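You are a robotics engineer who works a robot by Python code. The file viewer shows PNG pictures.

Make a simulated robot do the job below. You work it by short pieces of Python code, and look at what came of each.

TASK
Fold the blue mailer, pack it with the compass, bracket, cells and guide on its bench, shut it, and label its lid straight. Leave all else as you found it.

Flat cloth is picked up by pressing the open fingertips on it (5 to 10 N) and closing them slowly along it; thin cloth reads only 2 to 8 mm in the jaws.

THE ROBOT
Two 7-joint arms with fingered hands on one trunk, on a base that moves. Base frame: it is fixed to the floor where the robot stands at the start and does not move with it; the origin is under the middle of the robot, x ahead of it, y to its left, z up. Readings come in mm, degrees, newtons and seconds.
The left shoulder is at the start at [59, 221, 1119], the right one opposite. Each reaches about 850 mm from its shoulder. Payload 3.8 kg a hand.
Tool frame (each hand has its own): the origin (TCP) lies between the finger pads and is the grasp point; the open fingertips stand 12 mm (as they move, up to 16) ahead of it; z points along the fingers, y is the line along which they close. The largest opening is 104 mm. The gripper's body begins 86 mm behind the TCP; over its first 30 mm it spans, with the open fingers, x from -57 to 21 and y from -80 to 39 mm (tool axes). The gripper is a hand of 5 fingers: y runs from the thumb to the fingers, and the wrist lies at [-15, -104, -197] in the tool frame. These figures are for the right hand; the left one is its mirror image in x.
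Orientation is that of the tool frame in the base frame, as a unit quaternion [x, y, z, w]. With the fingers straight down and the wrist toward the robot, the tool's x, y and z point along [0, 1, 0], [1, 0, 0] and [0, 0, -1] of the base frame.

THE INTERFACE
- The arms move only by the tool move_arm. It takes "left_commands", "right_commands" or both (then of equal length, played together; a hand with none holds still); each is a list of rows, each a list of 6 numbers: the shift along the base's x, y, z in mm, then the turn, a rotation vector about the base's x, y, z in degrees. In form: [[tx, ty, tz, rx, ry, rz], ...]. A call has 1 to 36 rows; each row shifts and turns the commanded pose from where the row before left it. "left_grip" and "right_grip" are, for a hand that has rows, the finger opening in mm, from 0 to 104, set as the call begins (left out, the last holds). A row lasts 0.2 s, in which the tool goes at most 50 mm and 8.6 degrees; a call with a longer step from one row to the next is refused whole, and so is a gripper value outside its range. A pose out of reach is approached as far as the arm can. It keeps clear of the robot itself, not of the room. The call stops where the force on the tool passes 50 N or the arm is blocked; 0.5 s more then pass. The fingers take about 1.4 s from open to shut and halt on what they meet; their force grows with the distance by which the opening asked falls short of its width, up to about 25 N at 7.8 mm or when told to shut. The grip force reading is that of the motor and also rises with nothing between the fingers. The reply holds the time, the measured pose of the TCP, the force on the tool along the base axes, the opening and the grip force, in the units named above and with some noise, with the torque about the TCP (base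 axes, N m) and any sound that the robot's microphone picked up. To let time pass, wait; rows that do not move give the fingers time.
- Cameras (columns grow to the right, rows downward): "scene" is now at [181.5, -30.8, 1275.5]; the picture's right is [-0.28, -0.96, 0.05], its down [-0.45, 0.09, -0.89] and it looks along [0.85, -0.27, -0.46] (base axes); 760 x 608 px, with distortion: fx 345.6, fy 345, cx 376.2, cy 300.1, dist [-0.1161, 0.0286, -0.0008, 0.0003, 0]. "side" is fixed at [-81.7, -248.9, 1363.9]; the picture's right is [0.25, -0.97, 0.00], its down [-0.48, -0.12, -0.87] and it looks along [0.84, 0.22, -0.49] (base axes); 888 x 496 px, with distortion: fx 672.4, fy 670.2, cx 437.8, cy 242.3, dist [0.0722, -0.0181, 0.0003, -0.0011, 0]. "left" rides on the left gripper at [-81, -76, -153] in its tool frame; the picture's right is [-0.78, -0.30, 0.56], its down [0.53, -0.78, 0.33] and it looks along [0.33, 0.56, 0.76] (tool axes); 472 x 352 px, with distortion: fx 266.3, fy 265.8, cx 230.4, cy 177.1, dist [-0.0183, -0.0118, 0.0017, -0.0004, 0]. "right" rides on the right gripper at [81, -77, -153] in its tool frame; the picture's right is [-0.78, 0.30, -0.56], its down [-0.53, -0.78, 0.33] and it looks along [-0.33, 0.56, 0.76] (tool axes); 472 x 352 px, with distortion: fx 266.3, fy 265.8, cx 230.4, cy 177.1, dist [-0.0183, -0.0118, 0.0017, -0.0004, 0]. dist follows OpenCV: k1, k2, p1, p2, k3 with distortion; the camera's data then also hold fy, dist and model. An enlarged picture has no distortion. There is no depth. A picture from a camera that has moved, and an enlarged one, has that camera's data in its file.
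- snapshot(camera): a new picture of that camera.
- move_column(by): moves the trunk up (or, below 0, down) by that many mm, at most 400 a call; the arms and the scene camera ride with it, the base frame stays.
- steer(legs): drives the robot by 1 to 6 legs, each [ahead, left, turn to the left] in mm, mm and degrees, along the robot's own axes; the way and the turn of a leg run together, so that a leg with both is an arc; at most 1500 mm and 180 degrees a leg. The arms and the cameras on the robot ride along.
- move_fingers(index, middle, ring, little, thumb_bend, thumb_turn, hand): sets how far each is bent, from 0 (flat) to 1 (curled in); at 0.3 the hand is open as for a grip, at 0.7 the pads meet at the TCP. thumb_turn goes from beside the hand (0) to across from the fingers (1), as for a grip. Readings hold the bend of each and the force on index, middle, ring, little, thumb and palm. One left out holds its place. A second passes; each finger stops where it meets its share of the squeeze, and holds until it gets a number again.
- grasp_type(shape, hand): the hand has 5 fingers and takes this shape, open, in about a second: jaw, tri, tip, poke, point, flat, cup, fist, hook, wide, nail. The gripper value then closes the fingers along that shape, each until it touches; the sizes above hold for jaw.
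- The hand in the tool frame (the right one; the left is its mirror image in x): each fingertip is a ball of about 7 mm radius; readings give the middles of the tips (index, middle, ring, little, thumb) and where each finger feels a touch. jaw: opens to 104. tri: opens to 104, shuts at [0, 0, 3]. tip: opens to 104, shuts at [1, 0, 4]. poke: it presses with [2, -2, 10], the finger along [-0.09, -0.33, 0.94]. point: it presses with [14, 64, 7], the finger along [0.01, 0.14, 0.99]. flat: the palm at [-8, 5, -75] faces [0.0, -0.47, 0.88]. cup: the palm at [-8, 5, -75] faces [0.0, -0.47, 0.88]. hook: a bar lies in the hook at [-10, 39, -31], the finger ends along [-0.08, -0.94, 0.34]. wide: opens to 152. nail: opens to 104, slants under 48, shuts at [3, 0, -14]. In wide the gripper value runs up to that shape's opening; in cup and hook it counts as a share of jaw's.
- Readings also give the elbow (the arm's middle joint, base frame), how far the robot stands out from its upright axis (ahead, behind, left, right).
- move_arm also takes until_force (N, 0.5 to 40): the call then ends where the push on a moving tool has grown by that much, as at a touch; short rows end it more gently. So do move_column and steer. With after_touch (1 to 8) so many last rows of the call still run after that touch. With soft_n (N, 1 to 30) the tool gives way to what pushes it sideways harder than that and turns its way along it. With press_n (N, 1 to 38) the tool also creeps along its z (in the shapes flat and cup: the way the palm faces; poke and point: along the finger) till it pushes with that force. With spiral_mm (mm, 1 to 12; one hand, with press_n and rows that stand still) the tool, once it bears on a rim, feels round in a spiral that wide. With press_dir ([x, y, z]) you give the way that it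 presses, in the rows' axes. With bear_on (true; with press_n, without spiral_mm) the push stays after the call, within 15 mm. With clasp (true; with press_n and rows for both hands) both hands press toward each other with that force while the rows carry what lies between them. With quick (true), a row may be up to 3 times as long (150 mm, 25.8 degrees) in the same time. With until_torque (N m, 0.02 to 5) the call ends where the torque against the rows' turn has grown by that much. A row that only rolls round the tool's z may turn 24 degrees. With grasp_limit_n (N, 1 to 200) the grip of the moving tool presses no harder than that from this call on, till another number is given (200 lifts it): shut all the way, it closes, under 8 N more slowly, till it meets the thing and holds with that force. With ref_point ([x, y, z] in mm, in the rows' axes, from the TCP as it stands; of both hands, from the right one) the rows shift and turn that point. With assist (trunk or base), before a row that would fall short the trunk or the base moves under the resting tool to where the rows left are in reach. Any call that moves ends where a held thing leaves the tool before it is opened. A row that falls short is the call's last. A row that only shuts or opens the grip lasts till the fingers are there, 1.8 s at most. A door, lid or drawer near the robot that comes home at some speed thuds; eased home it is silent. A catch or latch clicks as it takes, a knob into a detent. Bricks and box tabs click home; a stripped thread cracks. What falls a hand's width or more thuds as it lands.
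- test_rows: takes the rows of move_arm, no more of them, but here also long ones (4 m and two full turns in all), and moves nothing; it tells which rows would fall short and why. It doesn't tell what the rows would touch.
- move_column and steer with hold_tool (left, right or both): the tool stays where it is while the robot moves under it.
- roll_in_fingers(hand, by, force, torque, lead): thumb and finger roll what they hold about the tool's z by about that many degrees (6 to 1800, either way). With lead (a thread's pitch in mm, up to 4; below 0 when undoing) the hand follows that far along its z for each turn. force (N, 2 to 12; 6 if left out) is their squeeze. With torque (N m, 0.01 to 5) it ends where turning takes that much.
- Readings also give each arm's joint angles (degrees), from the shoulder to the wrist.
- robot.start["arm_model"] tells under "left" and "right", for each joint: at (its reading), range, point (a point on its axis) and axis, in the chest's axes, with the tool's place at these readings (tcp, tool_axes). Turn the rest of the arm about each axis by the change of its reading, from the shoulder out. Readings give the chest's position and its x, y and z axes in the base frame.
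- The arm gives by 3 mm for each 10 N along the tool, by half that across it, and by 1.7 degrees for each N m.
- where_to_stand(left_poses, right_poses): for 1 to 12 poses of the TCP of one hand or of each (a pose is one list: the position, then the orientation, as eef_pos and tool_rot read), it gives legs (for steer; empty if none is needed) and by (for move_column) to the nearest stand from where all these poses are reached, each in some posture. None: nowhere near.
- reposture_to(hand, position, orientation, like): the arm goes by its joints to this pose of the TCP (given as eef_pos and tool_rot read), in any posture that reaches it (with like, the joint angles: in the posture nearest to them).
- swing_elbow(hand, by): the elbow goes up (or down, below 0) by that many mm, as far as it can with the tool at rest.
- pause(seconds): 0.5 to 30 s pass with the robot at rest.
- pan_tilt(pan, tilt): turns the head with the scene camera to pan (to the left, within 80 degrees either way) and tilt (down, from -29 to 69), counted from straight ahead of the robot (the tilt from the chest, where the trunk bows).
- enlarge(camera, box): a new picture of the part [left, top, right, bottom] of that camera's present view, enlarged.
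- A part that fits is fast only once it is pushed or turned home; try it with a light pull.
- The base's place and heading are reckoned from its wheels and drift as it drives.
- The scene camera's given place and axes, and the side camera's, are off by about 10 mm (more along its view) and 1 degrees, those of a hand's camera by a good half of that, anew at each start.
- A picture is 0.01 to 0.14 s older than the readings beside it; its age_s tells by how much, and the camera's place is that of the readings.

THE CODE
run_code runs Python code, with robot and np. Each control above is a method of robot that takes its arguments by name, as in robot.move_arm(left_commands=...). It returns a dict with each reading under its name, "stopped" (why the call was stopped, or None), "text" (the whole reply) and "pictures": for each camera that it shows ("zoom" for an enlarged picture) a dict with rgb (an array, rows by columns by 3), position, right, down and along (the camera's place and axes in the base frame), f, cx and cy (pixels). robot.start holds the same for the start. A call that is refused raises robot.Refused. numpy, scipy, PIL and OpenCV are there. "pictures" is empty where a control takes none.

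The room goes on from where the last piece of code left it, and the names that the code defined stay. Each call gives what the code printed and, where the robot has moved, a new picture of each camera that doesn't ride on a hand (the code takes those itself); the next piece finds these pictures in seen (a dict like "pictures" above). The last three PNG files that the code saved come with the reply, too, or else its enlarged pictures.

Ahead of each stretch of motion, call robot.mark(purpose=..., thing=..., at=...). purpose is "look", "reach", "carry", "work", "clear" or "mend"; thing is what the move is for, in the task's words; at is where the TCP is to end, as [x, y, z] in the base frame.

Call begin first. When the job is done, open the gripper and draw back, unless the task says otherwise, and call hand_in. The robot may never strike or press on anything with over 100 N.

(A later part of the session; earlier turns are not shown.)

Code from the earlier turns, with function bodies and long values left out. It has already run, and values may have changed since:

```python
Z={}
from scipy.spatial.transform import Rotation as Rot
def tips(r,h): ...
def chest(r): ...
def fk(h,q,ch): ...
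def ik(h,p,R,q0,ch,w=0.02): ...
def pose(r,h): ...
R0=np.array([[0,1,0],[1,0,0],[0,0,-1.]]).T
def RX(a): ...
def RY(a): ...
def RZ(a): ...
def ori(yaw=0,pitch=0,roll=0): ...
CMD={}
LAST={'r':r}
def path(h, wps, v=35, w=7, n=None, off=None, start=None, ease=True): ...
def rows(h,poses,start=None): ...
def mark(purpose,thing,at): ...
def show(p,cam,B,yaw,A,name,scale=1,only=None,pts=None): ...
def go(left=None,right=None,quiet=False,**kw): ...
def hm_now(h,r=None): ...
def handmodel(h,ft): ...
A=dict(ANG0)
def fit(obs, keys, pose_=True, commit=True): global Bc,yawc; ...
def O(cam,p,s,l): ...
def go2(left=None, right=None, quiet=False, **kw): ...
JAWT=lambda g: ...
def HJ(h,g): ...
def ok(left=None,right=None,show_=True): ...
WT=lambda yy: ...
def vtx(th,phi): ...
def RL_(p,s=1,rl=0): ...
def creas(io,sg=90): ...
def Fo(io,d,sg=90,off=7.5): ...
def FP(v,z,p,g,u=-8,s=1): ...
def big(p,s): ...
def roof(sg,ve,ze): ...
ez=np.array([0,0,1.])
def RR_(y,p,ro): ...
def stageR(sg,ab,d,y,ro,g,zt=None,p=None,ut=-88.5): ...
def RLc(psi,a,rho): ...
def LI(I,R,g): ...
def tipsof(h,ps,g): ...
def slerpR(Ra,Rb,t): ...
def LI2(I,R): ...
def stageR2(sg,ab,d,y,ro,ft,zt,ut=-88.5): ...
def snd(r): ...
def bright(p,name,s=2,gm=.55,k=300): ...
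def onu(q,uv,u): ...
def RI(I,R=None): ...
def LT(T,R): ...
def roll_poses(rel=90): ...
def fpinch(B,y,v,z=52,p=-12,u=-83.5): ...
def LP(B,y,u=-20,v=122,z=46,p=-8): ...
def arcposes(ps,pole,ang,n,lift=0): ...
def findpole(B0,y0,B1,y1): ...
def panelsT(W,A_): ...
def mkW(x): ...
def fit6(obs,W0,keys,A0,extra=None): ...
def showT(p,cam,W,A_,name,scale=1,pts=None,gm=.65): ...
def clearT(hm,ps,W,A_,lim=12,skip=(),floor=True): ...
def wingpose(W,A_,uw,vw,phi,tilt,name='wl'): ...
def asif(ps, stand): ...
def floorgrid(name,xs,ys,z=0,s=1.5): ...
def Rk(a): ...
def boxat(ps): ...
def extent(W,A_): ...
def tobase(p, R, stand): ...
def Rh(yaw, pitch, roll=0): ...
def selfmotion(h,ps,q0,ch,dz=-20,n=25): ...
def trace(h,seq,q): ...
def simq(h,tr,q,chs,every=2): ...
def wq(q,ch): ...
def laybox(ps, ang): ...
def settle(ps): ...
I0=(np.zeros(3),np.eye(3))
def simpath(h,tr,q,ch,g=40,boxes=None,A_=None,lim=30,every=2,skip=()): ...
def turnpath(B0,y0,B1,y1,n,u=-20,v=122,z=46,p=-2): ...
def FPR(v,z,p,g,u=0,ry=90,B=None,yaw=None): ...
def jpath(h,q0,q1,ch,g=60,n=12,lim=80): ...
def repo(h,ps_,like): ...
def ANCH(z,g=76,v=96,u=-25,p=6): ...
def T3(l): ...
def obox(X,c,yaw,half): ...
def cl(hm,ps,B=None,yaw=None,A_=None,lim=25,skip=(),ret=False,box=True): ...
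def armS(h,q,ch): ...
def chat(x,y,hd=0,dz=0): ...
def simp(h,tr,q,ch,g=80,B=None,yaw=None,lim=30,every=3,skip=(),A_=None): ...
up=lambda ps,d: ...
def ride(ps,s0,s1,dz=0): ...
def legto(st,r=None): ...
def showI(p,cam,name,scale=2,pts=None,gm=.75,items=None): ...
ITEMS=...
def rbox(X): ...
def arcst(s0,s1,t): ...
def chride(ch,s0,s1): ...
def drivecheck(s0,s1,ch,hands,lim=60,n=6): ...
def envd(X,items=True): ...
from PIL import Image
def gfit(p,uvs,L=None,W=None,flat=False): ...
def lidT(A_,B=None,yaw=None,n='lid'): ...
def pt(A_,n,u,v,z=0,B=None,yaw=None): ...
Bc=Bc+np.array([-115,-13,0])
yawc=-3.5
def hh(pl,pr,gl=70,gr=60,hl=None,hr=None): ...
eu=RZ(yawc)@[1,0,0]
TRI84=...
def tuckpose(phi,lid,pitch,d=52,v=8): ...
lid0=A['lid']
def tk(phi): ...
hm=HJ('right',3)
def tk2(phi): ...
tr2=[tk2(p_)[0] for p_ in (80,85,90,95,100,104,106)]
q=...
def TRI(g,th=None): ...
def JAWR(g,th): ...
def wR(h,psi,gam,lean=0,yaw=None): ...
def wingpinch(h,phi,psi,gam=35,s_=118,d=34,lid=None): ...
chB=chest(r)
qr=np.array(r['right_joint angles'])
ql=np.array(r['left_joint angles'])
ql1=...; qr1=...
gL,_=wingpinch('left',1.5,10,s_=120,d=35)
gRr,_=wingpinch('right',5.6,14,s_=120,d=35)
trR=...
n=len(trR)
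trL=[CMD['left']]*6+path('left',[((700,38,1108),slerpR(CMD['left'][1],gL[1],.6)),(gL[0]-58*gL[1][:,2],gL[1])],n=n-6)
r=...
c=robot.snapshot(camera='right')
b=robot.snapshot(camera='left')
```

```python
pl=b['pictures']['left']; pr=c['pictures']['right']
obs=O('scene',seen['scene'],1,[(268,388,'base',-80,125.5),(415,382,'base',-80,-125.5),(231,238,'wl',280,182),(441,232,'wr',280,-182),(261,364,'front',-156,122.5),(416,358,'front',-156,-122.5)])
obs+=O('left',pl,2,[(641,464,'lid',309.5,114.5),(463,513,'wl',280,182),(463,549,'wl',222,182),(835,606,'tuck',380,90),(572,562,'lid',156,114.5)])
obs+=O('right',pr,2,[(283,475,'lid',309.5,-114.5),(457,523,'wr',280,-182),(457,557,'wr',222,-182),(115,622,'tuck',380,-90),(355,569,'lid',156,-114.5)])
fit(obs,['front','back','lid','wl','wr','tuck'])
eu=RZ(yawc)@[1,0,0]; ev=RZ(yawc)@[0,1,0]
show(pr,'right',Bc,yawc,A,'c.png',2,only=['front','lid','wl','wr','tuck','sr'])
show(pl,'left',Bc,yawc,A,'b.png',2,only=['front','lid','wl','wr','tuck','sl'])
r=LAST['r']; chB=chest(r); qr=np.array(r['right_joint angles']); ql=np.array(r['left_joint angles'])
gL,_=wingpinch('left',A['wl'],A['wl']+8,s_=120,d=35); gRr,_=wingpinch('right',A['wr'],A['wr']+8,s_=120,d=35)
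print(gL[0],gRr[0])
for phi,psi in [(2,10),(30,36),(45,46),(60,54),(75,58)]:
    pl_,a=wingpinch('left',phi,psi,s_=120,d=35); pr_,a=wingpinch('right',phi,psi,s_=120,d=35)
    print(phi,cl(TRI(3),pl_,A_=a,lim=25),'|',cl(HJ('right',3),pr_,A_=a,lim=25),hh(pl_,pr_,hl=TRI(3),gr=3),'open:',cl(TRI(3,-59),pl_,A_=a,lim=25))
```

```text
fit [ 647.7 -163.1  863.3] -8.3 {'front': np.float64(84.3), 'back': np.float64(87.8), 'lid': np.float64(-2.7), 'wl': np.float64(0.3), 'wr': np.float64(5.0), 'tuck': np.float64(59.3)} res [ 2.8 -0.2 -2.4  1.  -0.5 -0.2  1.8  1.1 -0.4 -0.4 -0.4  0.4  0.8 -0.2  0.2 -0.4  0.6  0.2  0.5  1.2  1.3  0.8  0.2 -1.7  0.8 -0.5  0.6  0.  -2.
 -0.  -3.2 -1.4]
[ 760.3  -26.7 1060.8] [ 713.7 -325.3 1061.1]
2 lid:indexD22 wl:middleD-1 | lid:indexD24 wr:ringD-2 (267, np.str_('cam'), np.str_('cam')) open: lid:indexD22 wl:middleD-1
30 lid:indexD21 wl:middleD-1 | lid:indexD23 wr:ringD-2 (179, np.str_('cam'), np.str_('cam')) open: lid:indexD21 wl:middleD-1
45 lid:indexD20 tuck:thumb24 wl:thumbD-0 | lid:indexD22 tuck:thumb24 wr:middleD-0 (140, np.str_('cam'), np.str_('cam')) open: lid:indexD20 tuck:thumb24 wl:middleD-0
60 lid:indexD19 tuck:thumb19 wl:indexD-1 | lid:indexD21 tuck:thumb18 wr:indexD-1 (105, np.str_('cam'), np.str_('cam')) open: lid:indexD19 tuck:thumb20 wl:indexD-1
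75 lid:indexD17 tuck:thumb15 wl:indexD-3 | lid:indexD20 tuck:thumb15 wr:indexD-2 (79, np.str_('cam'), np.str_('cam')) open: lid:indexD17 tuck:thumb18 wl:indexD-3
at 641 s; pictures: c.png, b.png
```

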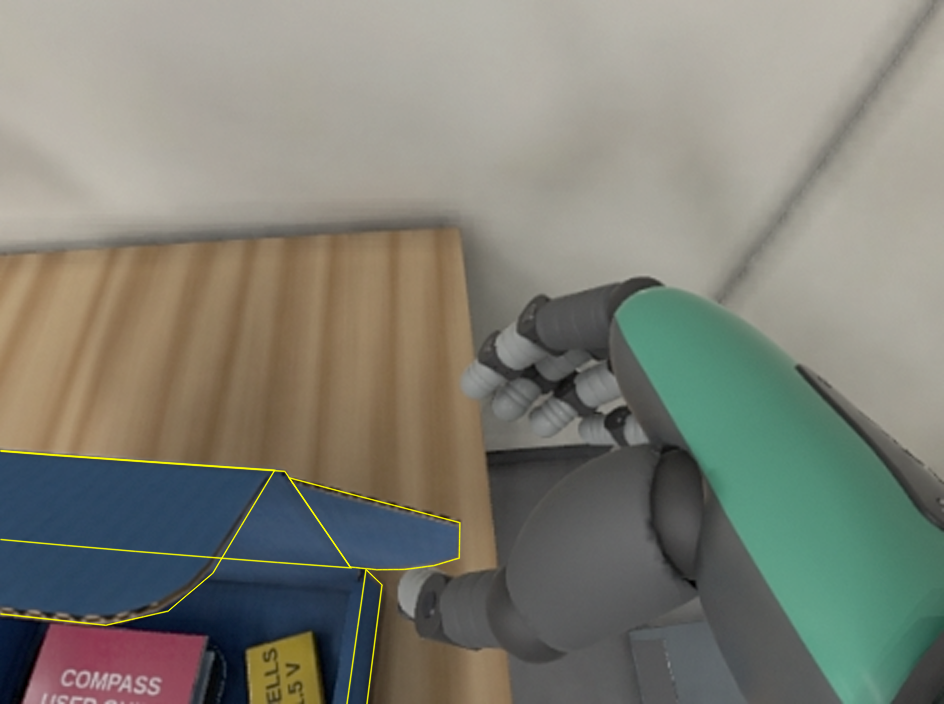

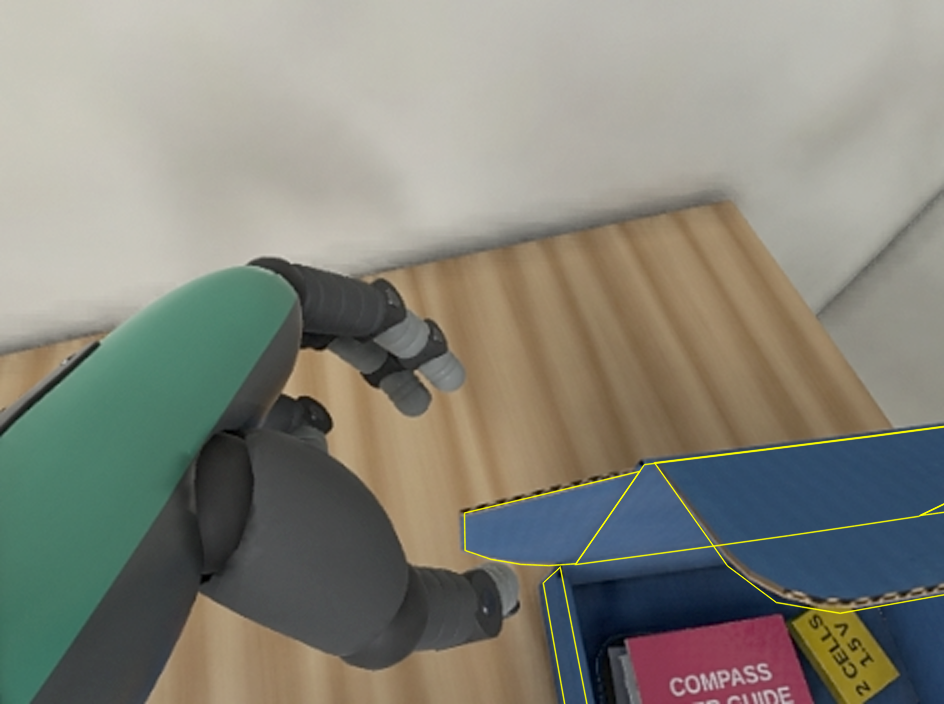

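```python
trL=path('left',[(gL[0]-25*gL[1][:,2],gL[1]),gL],n=6); trR=path('right',[(gRr[0]-25*gRr[1][:,2],gRr[1]),gRr],n=6)
mark('reach','blue mailer',gRr[0])
r=go2(left=trL+[gL],right=trR+[gRr],left_grip=34,right_grip=34)
r=go(left=[gL]*4,right=[gRr]*4,left_grip=0,right_grip=0,grasp_limit_n=15)
c=robot.snapshot(camera='right'); b=robot.snapshot(camera='left')
show(c['pictures']['right'],'right',Bc,yawc,A,'c.png',2,only=['front','lid','wl','wr','tuck'])
show(b['pictures']['left'],'left',Bc,yawc,A,'b.png',2,only=['front','lid','wl','wr','tuck'])
```

```text
t 643.3 stopped: None
  left [758.9, -26.9, 1060.4] F [-0.2, -0.2, -1.0] M [-0.01, 0.04, 0.0] gap 33.3 gf 0.0 ff [0.1, 0.0, 0.1, 0.0, 0.1, 0.1] elb [ 369.  193. 1122.]
  right [714.3, -325.2, 1059.2] F [0.2, 0.0, -0.4] M [-0.02, -0.01, 0.0] gap 34.3 gf 0.1 ff [0.0, 0.0, 0.0, 0.0, 0.0, 0.1] elb [ 300. -550. 1135.]
  extra {"left joints allow a turn about the tool's z of": [60.0, -70.0], "right joints allow a turn about the tool's z of": [100.0, -110.0]}
t 645.9 stopped: None
  left [759.3, -26.8, 1060.3] F [0.3, -1.2, 0.1] M [-0.04, -0.01, 0.05] gap 0.0 gf 15.3 ff [8.0, 5.9, 0.0, 0.0, 13.2, 0.0] elb [ 369.  193. 1122.]
  right [715.6, -325.1, 1060.3] F [-1.1, 1.3, -0.9] M [-0.04, -0.01, 0.1] gap 0.8 gf 15.2 ff [5.3, 4.9, 1.8, 0.0, 12.8, 0.0] elb [ 300. -550. 1135.]
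  extra {'left_mean force': [0.43, -0.16, 0.1], 'left_touch': [[-8.3, -1.6, 4.3], [8.1, 1.1, 3.3], None, None, [-0.4, -1.7, 3.0]], 'right_mean force': [-0.05, 0.18, 0.12], 'right_touch': [[5.1, -0.7, 2.7], [-10.8, -0.4, 4.3], [-26.5, 0.8, 0.8], None, [0.2, -3.5, 3.4]], "left joints allow a turn about the tool's z of": [60.0, -70.0], "right joints allow a turn about the tool's z of": [100.0, -110.0]}
at 646 s; pictures: scene, side, c.png, b.png
```

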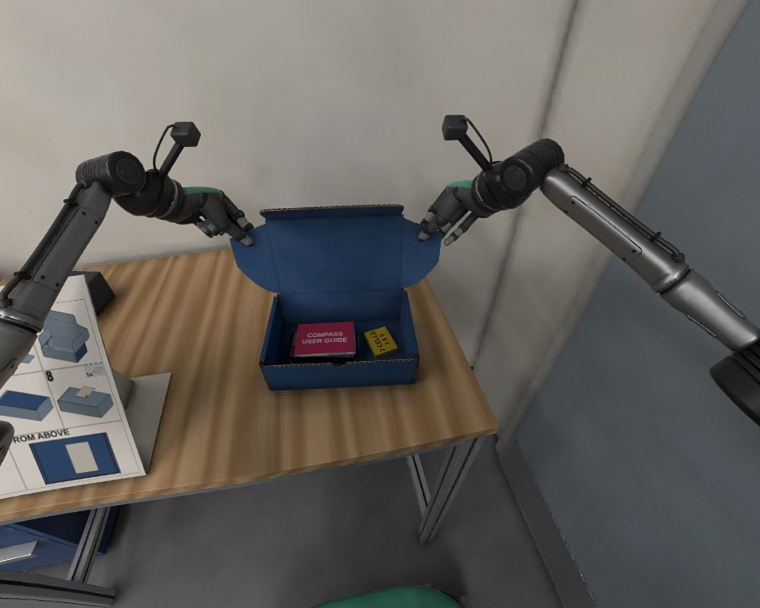

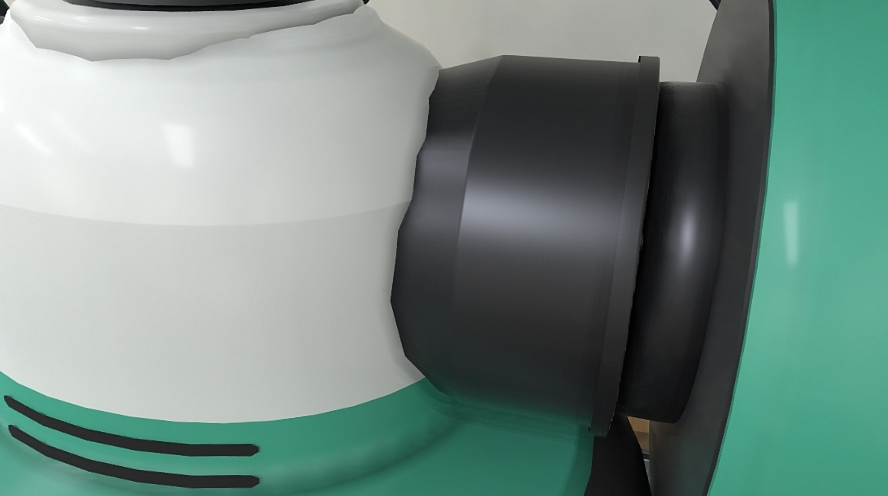

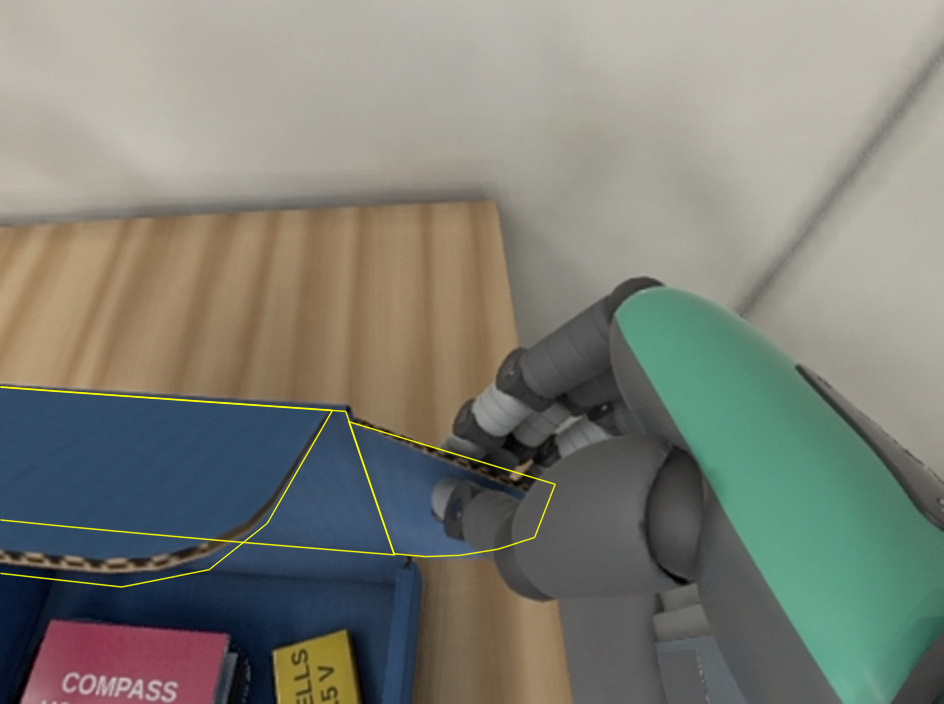

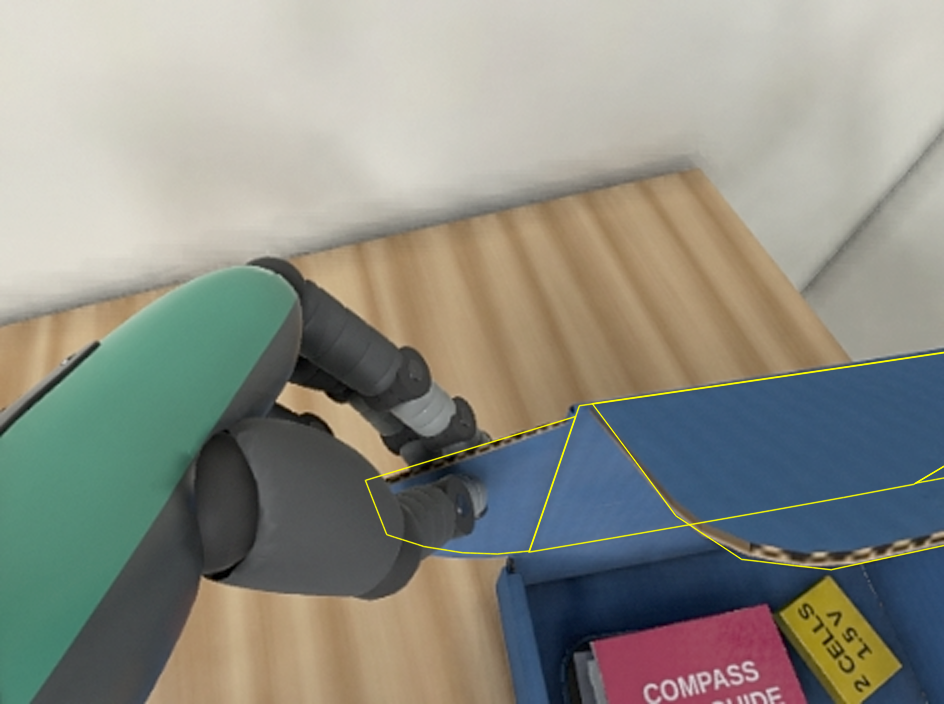

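```python
phs=[9,14,20,27,34,41,48,55,62,69,75,78]
def wp(h,phi):
    psi=np.interp(phi,[5,30,45,60,78],[12.5,36,46,54,58]); ps,a=wingpinch(h,phi,psi,s_=119.3,d=35); return ps
trL=[wp('left',p_) for p_ in phs]; trR=[wp('right',p_) for p_ in phs]
mark('work','blue mailer',trR[-1][0])
if ok(left=trL,right=trR):
    r=go(left=trL+[trL[-1]]*2,right=trR+[trR[-1]]*2)
a78=dict(A,wl=78,wr=78)
c=robot.snapshot(camera='right'); b=robot.snapshot(camera='left')
show(c['pictures']['right'],'right',Bc,yawc,a78,'c.png',2,only=['front','lid','wl','wr','tuck'])
show(b['pictures']['left'],'left',Bc,yawc,a78,'b.png',2,only=['front','lid','wl','wr','tuck'])
z=robot.enlarge(camera='scene',box=[220,180,460,400]); zp=z['pictures']['zoom']; show(zp,'scene',Bc,yawc,a78,'z.png',1,only=['front','lid','wl','wr','tuck'])
```

```text
12 rows: every row is in reach
right off by [ 0.6 -4.2 -0.5]
t 648.8 stopped: None
  left [720.1, -47.1, 1063.1] F [-0.7, 5.2, -0.4] M [0.02, 0.0, 0.01] gap 0.0 gf 14.7 ff [9.6, 7.5, 0.0, 0.1, 13.7, 0.0] elb [ 358.  167. 1096.]
  right [686.4, -297.8, 1062.8] F [0.2, -6.4, 0.1] M [-0.11, -0.04, -0.13] gap 0.1 gf 14.6 ff [14.4, 3.2, 0.0, 0.0, 11.2, 0.0] elb [ 341. -483. 1118.]
  extra {'left_mean force': [-0.65, 6.02, 0.27], 'left_touch': [[-9.0, -0.6, 3.7], [9.2, 1.6, 3.0], None, None, [0.4, -3.3, 3.4]], 'right_mean force': [0.37, -6.47, -0.15], 'right_touch': [[7.3, 4.9, 4.6], [-7.8, -0.5, 7.0], None, None, [0.9, -1.4, 1.5]], "left joints allow a turn about the tool's z of": [90.0, -110.0], "right joints allow a turn about the tool's z of": [60.0, -100.0]}
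at 649 s; pictures: scene, side, c.png, b.png, z.png
```

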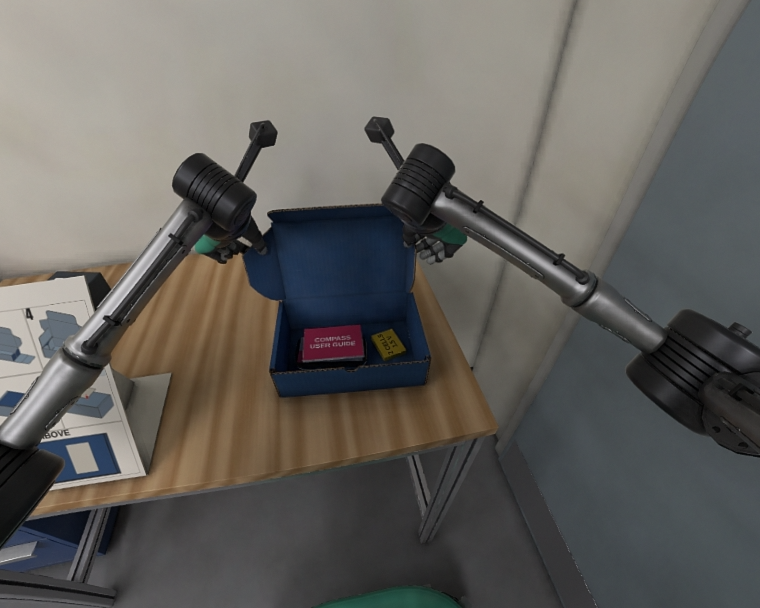

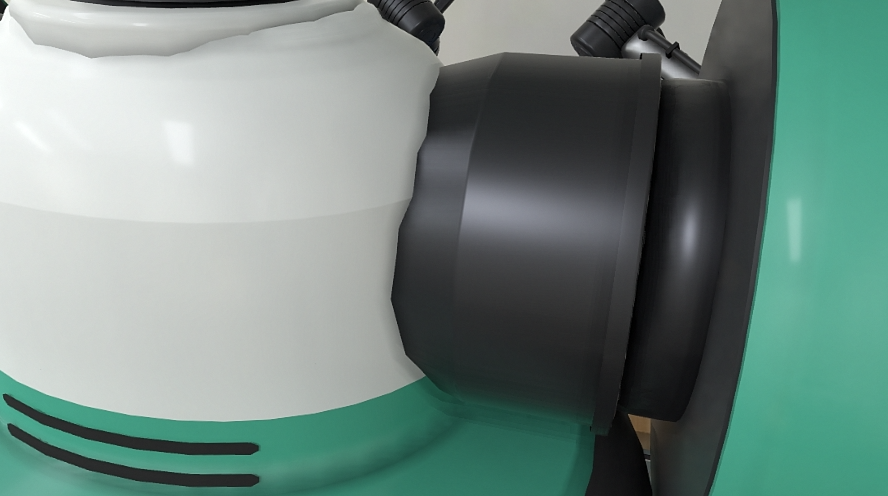

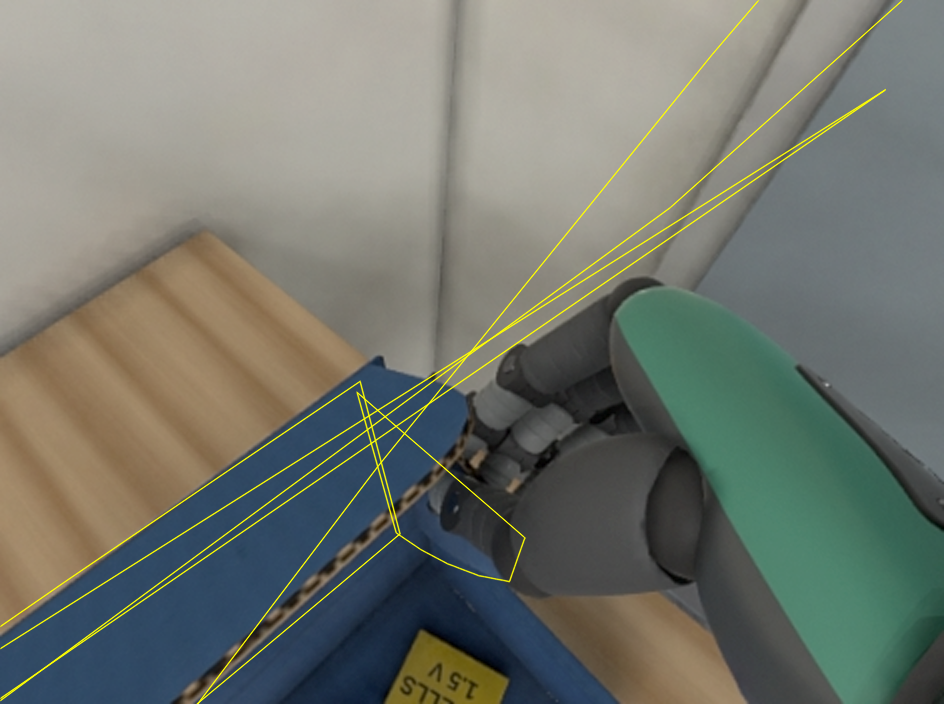

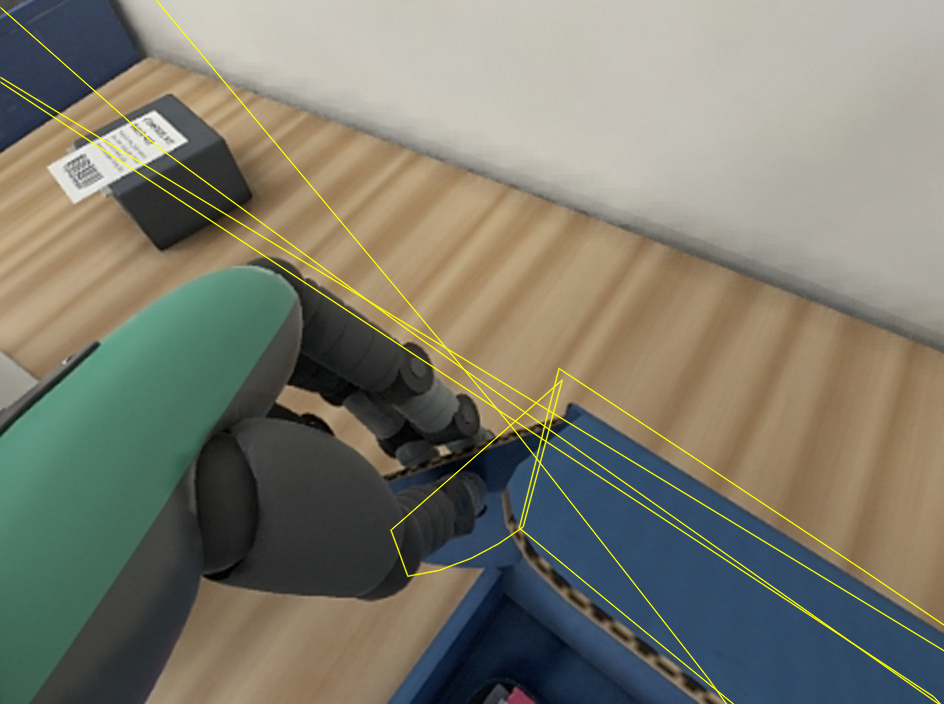

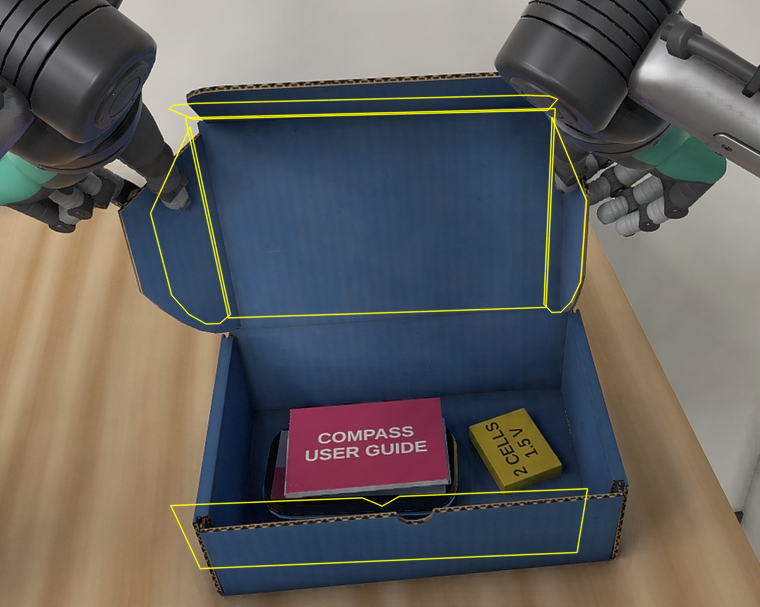

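```python
pl=b['pictures']['left']; pr=c['pictures']['right']; Z['lab_left3']=pl
A['wl']=50; A['wr']=90
obs=O('scene',zp,1,[(122,211,'wl',280,182),(141,290,'wl',222,182),(200,122,'lid',309.5,114.5),(237,329,'lid',156,114.5),(567,310,'lid',156,-114.5),(584,272,'wr',222,-182),(201,530,'front',-156,122.5),(620,493,'front',-156,-122.5),(222,588,'base',-80,125.5),(616,553,'base',-80,-125.5),(212,90,'tuck',380,90)])
obs+=O('left',pl,2,[(572,405,'lid',309.5,114.5),(514,562,'lid',156,114.5)])
obs+=O('right',pr,2,[(378,359,'lid',309.5,-114.5)])
fit(obs,['front','back','lid','wl','wr','tuck'])
eu=RZ(yawc)@[1,0,0]; ev=RZ(yawc)@[0,1,0]
show(zp,'scene',Bc,yawc,A,'z.png',1,only=['front','lid','wl','wr','tuck'])
for h in('left','right'):
    T=lidT(A,n='w'+h[0]); Ti=np.linalg.inv(T); TL=np.linalg.inv(lidT(A))
    for k in (0,1,4):
        t=tips(r,h)[k]; x=(Ti@np.r_[t,1])[:3]; y=(TL@np.r_[t,1])[:3]; print(h,k,'wing s,d,z',np.round([x[0]-156,abs(x[1])-114.5,x[2]],1),'lid s,v,n',np.round([y[0]-156,y[1],y[2]],1))
```

```text
fit [ 638.  -177.4  863.3] -5.2 {'front': np.float64(81.4), 'back': np.float64(89.2), 'lid': np.float64(-7.3), 'wl': np.float64(48.2), 'wr': np.float64(88.1), 'tuck': np.float64(54.5)} res [-1.  -1.6  0.6  1.8 -0.1  1.1  2.6  1.7 -4.1 -0.6  0.2  3.2 -0.2 -0.4  1.1  0.2 -0.   0.2 -2.7  0.2  2.3  0.   0.  -0.5  1.6  1.  -1.1 -1.7]
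left 0 wing s,d,z [124.9  25.2  -5.7] lid s,v,n [124.9 134.4  14.5]
left 1 wing s,d,z [113.4  42.8  -5.4] lid s,v,n [113.4 145.9  27.9]
left 4 wing s,d,z [119.8  33.8   7.6] lid s,v,n [119.8 130.2  29.8]
right 0 wing s,d,z [120.5  27.6  -6.3] lid s,v,n [ 120.5 -120.2   26. ]
right 1 wing s,d,z [110.4  41.9  -7. ] lid s,v,n [ 110.4 -121.3   40.2]
right 4 wing s,d,z [119.8  38.7   6.2] lid s,v,n [ 119.8 -108.    37.4]
at 649 s; pictures: z.png
```

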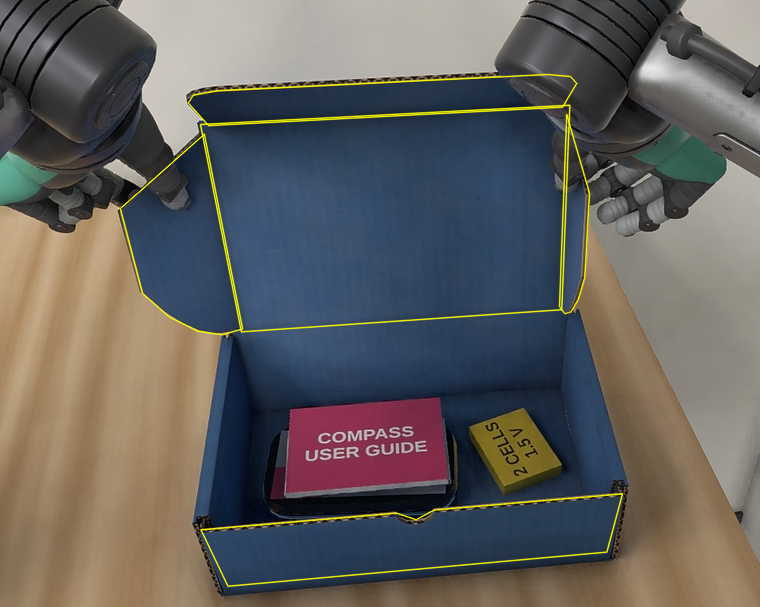

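```python
r=LAST['r']; chB=chest(r); qr=np.array(r['right_joint angles']); ql=np.array(r['left_joint angles'])
ITEMS['stack']=(tuple(Bc+0*eu+27*ev+22*ez),yawc,(38,64,22))
WT={}
for h in('left','right'):
    Ti=np.linalg.inv(lidT(A,n='w'+h[0])); ps=pose(r,h); WT[h]=(Ti@np.r_[ps[0],1])[:3]; print(h,WT[h],CMD[h][0]-ps[0])
HL,HR=hm_now('left')[0],hm_now('right')[0]
def wpose(h,phi,psi,lid,gam=35,frac=1.0):
    a=dict(A,lid=lid); a['w'+h[0]]=phi
    P=(lidT(a,n='w'+h[0])@np.r_[WT[h],1])[:3]
    lean0=90-A['back']-(-5); lean=lean0-(lid+5)*frac
    return (P,wR(h,psi,gam,lean))
print(np.degrees(Rot.from_matrix(wpose('left',48.2,55,-7.3)[1]@pose(r,'left')[1].T).as_rotvec()),np.degrees(Rot.from_matrix(wpose('right',88,61,-7.3)[1]@pose(r,'right')[1].T).as_rotvec()))
def chk(seq,gam=35,frac=1.0):
    q1,q2=ql.copy(),qr.copy()
    for pl_,sl_,pr_,sr_,lid in seq:
        a=dict(A,wl=pl_,wr=pr_,lid=lid); L_=wpose('left',pl_,sl_,lid,gam,frac); R_=wpose('right',pr_,sr_,lid,gam,frac)
        q1,e1,_=ik('left',*L_,q1,chB); q2,e2,_=ik('right',*R_,q2,chB)
        print((pl_,sl_,pr_,sr_,lid),np.round(q1),round(e1),np.round(q2),round(e2),'\n    ',cl(HL,L_,A_=a,lim=22,skip=('wl','lid')),'|',cl(HR,R_,A_=a,lim=22,skip=('wr','lid')),'|',cl(armS('left',q1,chB),I0,A_=a,lim=50),'|',cl(armS('right',q2,chB),I0,A_=a,lim=50),hh(L_,R_,hl=HL,hr=HR),np.round(fk('left',q1,chB)[2][3]),np.round(fk('right',q2,chB)[2][3]))
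chk([(48,55,88,61,-7),(55,70,89,62,-6),(70,78,92,63,-5),(97,80,96,64,-3),(97,80,96,64,12),(97,80,96,64,25),(97,80,96,64,38),(97,80,96,64,50)])
```

```text
left [277.7 150.   -0.2] [ 1.2 -2.7 -0. ]
right [ 275.8 -152.6   -1.3] [ 0.1  1.  -0.2]
[-0.2  3.3 -0.3] [0.4 3.6 1.1]
(48, 55, 88, 61, -7) [ 57.  17. -43.  90.  14. -95.  98.] 0 [  59.   32.  -50.  100.   20. -103.  115.] 0 
      | tuck:thumb19 |  |  (83, np.str_('cam'), np.str_('cam')) [ 364.  161. 1099.] [ 343. -482. 1120.]
(55, 70, 89, 62, -6) [  59.   11.  -47.   86.    4. -105.  110.] 0 [  59.   32.  -50.  101.   19. -104.  117.] 0 
     tuck:thumb14 | tuck:thumb19 |  |  (64, np.str_('cam'), np.str_('cam')) [ 372.  131. 1103.] [ 342. -482. 1119.]
(70, 78, 92, 63, -5) [  60.    7.  -49.   83.   -0. -110.  117.] 0 [  58.   32.  -51.  102.   18. -104.  118.] 0 
     tuck:thumb11 | tuck:thumb18 |  |  (35, np.str_('wrist'), np.str_('wrist')) [ 376.  110. 1105.] [ 342. -481. 1117.]
(97, 80, 96, 64, -3) [  59.    5.  -50.   83.   -3. -111.  121.] 0 [  58.   32.  -52.  104.   16. -105.  121.] 0 
     tuck:thumb9 | tuck:thumb17 |  |  (10, np.str_('wrist'), np.str_('wrist')) [ 375.   99. 1103.] [ 339. -481. 1113.]
(97, 80, 96, 64, 12) [  50.   13.  -56.   99.  -13. -108.  132.] 0 [  49.   39.  -57.  117.    0. -100.  133.] 0 
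     tuck:thumb9 | tuck:thumb17 |  |  (10, np.str_('wrist'), np.str_('wrist')) [ 345.  136. 1064.] [ 304. -510. 1093.]
(97, 80, 96, 64, 25) [  44.   18.  -63.  106.  -25. -104.  144.] 0 [ 43.  43. -65. 122. -18. -97. 144.] 0 
     tuck:thumb9 | tuck:thumb17 |  |  (10, np.str_('wrist'), np.str_('wrist')) [ 319.  162. 1043.] [ 277. -524. 1080.]
(97, 80, 96, 64, 38) [  40.   22.  -71.  106.  -38. -100.  158.] 0 [ 39.  43. -73. 119. -37. -95. 157.] 0 
     tuck:thumb9 | tuck:thumb17 |  |  (10, np.str_('wrist'), np.str_('wrist')) [ 298.  178. 1029.] [ 258. -527. 1066.]
(97, 80, 96, 64, 50) [ 30.  20. -69. 100. -57. -94. 169.] 0 [ 34.  41. -77. 111. -54. -95. 169.] 0 
     front:littleM11 tuck:thumb9 sl:littleM12 il:littleM15 | tuck:thumb17 sr:littleD6 ir:littleD9 |  |  (10, np.str_('wrist'), np.str_('wrist')) [ 261.  171. 1002.] [ 246. -516. 1048.]
at 649 s; pictures: none, as the robot has not moved
```

```python
seq=[(50,61,88,61,-7),(53,67,88,61,-6.5),(58,72,89,61,-6),(65,75,90,61,-5.5),(73,75,91,61,-5),(81,74,93,62,-4),(89,72,95,62,-3),(95,71,96,62,-2),(98,70,96,62,-2)]
chk([seq[3],seq[5],seq[-1]])
offL=CMD['left'][0]-pose(r,'left')[0]; offR=CMD['right'][0]-pose(r,'right')[0]
dR={h:pose(r,h)[1]@wpose(h,*x,-7.3)[1].T for h,x in(('left',(48.2,55)),('right',(88,61)))}
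def WP(h,phi,psi,lid,off=0,rad=0):
    P,R=wpose(h,phi,psi,lid); th=np.radians(lid+A['back']-90+16)
    return (P+off-rad*(np.cos(th)*ez-np.sin(th)*eu),dR[h]@R)
trL=[WP('left',s_[0],s_[1],s_[4],offL,0.3) for s_ in seq]; trR=[WP('right',s_[2],s_[3],s_[4],offR,0.3) for s_ in seq]
print(np.round(rows('left',trL),1)); 
if ok(left=trL,right=trR):
    r=go(right=[CMD['right']],grasp_limit_n=25,right_grip=0,quiet=True)
    r=go(left=trL+[trL[-1]]*2,right=trR+[trR[-1]]*2)
a97=dict(A,wl=97,wr=96,lid=-2)
z=robot.enlarge(camera='scene',box=[220,180,460,400]); zp=z['pictures']['zoom']; show(zp,'scene',Bc,yawc,a97,'z.png',1,only=['front','lid','wl','wr','tuck'])
c=robot.snapshot(camera='right'); b=robot.snapshot(camera='left')
Image.fromarray(np.concatenate([b['pictures']['left']['rgb'],c['pictures']['right']['rgb']],1)).resize((1888,704)).save('b.png')
```

```text
(65, 75, 90, 61, -5.5) [  59.    9.  -48.   84.    1. -108.  114.] 0 [  58.   33.  -50.  102.   19. -103.  116.] 0 
     tuck:thumb12 | tuck:thumb19 |  |  (51, np.str_('wrist'), np.str_('wrist')) [ 375.  118. 1104.] [ 340. -485. 1118.]
(81, 74, 93, 62, -4) [  58.    9.  -49.   87.    0. -108.  115.] 0 [  58.   33.  -51.  103.   17. -103.  118.] 0 
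     tuck:thumb13 | tuck:thumb18 |  |  (38, np.str_('wrist'), np.str_('wrist')) [ 372.  118. 1099.] [ 338. -485. 1115.]
(98, 70, 96, 62, -2) [  56.   10.  -49.   91.    1. -105.  115.] 0 [  57.   33.  -52.  106.   16. -103.  120.] 0 
     tuck:thumb12 | tuck:thumb17 |  |  (33, np.str_('cam'), np.str_('cam')) [ 366.  126. 1092.] [ 334. -488. 1112.]
[[-1.3 -0.7 -0.3  0.7 -0.4  6.4]
 [-2.3 -1.3  0.   0.4 -0.6  6. ]
 [-3.  -2.4  0.1  0.3 -0.6  5. ]
 [-3.3 -3.6  0.1  0.1 -0.5  3. ]
 [-3.1 -4.4 -0.  -0.  -0.5 -0. ]
 [-3.5 -4.6 -0.3 -0.1 -1.  -1. ]
 [-2.8 -4.7 -0.4 -0.1 -1.  -2. ]
 [-2.2 -3.5 -0.5 -0.1 -1.  -1. ]
 [ 0.1 -1.9 -0.   0.   0.  -1. ]]
9 rows: every row is in reach
left off by [ 0.7  6.3 -0.7]
t 652.2 stopped: None
  left [700.6, -69.0, 1060.9] F [0.9, 10.8, -1.4] M [-0.03, -0.01, 0.38] gap 0.0 gf 15.0 ff [23.5, 1.5, 0.1, 0.0, 14.0, 0.0] elb [ 366.  128. 1086.]
  right [675.6, -291.9, 1061.2] F [-1.3, -10.2, 1.0] M [-0.04, 0.03, -0.3] gap 0.1 gf 25.1 ff [24.9, 6.9, 0.1, 0.0, 22.0, 0.0] elb [ 331. -492. 1111.]
  extra {'left_mean force': [1.39, 10.85, -0.66], 'left_touch': [[-13.5, 5.8, 7.2], [5.6, -2.0, 8.1], None, None, [-3.2, -4.1, 0.7]], 'right_mean force': [-1.1, -9.45, 1.24], 'right_touch': [[6.9, 6.4, 4.9], [-7.7, 0.7, 7.4], None, None, [-0.2, -2.6, 0.7]], "left joints allow a turn about the tool's z of": [120.0, -30.0], "right joints allow a turn about the tool's z of": [50.0, -110.0]}
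at 652 s; pictures: scene, side, z.png, b.png
```

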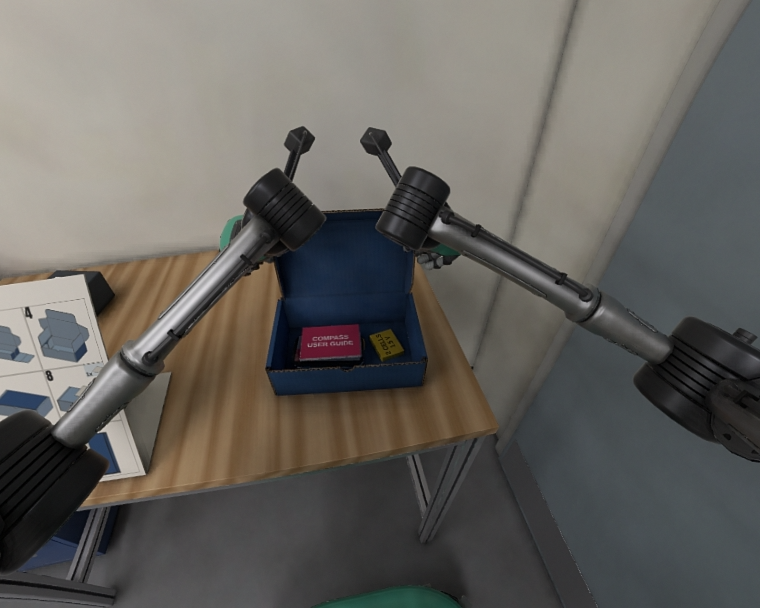

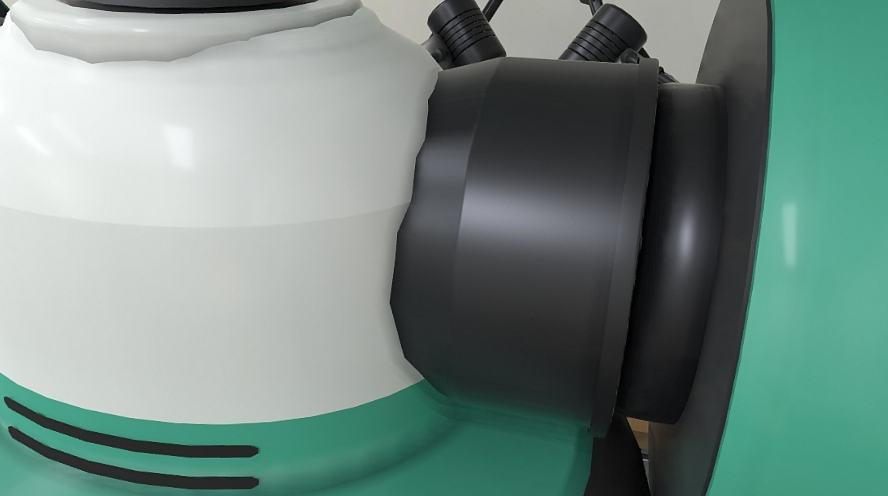

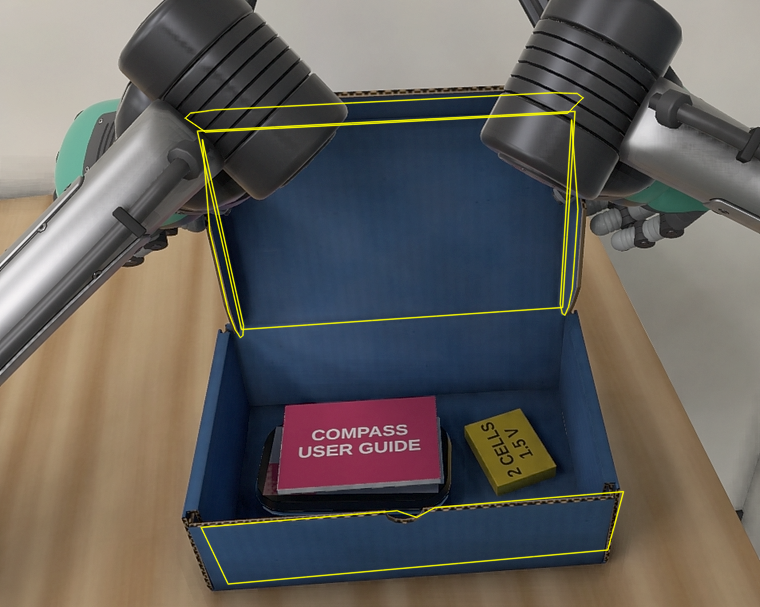

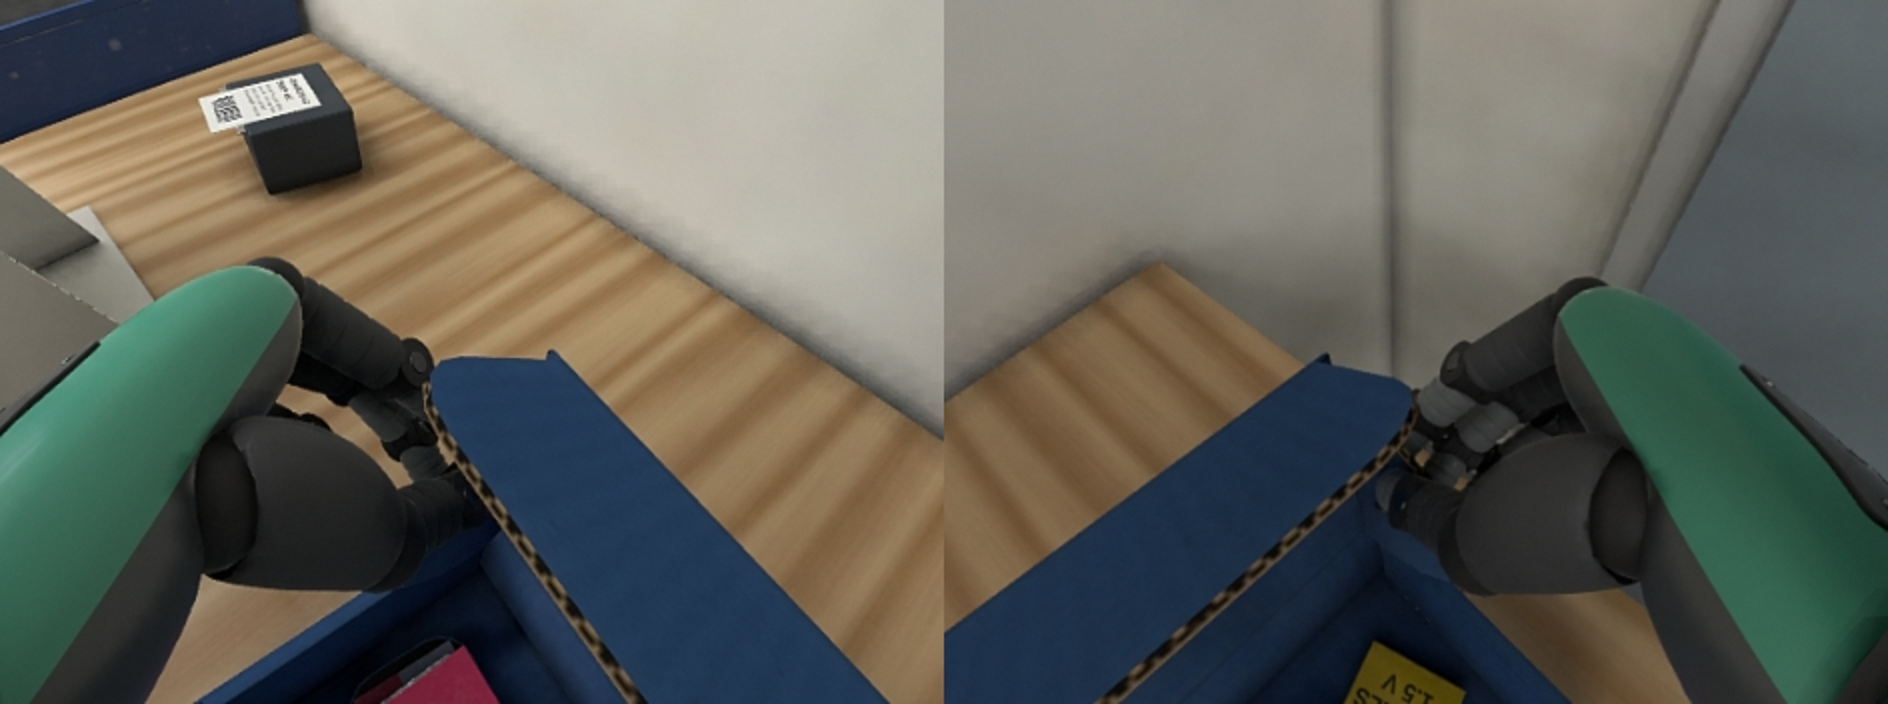

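```python
z1=robot.enlarge(camera='scene',box=[255,245,325,325])['pictures']['zoom']; z2=robot.enlarge(camera='scene',box=[375,238,445,318])['pictures']['zoom']
im=np.concatenate([z1['rgb'],z2['rgb']],1); Image.fromarray(np.clip((im/255.)**0.6*255,0,255).astype('u1')).save('a.png')
pl=b['pictures']['left']; pr=c['pictures']['right']
A.update(wl=92,wr=92)
obs=O('scene',zp,1,[(237,327,'lid',156,114.5),(565,312,'lid',156,-114.5),(191,525,'front',-156,122.5),(611,491,'front',-156,-122.5),(214,586,'base',-80,125.5),(606,558,'base',-80,-125.5)])
obs+=O('left',pl,2,[(552,352,'lid',309.5,114.5),(487,540,'lid',156,114.5)])
obs+=O('right',pr,2,[(1326-944,354,'lid',309.5,-114.5)])
fit(obs,['front','back','lid'])
eu=RZ(yawc)@[1,0,0]; ev=RZ(yawc)@[0,1,0]
show(zp,'scene',Bc,yawc,A,'z.png',1,only=['front','lid','wl','wr','tuck','il','ir'])
TL=np.linalg.inv(lidT(A))
for h in('left','right'):
    for k in (0,1,4):
        t=tips(r,h)[k]; y=(TL@np.r_[t,1])[:3]; print(h,k,'lid s,v,n',np.round([y[0]-156,y[1],y[2]],1))
```

```text
fit [ 636.3 -173.6  863.3] -6.4 {'front': np.float64(83.8), 'back': np.float64(91.3), 'lid': np.float64(-7.4)} res [ 0.5  3.1 -3.   1.1  0.2 -1.7  1.9  1.3 -0.3  0.1  0.  -0.   0.1  1.3  1.9 -1.5 -0.4 -0.4]
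left 0 lid s,v,n [122.6 115.6  21.7]
left 1 lid s,v,n [111.5 114.7  40.8]
left 4 lid s,v,n [119.5 101.2  33.4]
right 0 lid s,v,n [ 120.3 -118.6   26.2]
right 1 lid s,v,n [ 109.7 -119.7   40.9]
right 4 lid s,v,n [ 117.6 -106.5   37.4]
at 652 s; pictures: a.png, z.png
```

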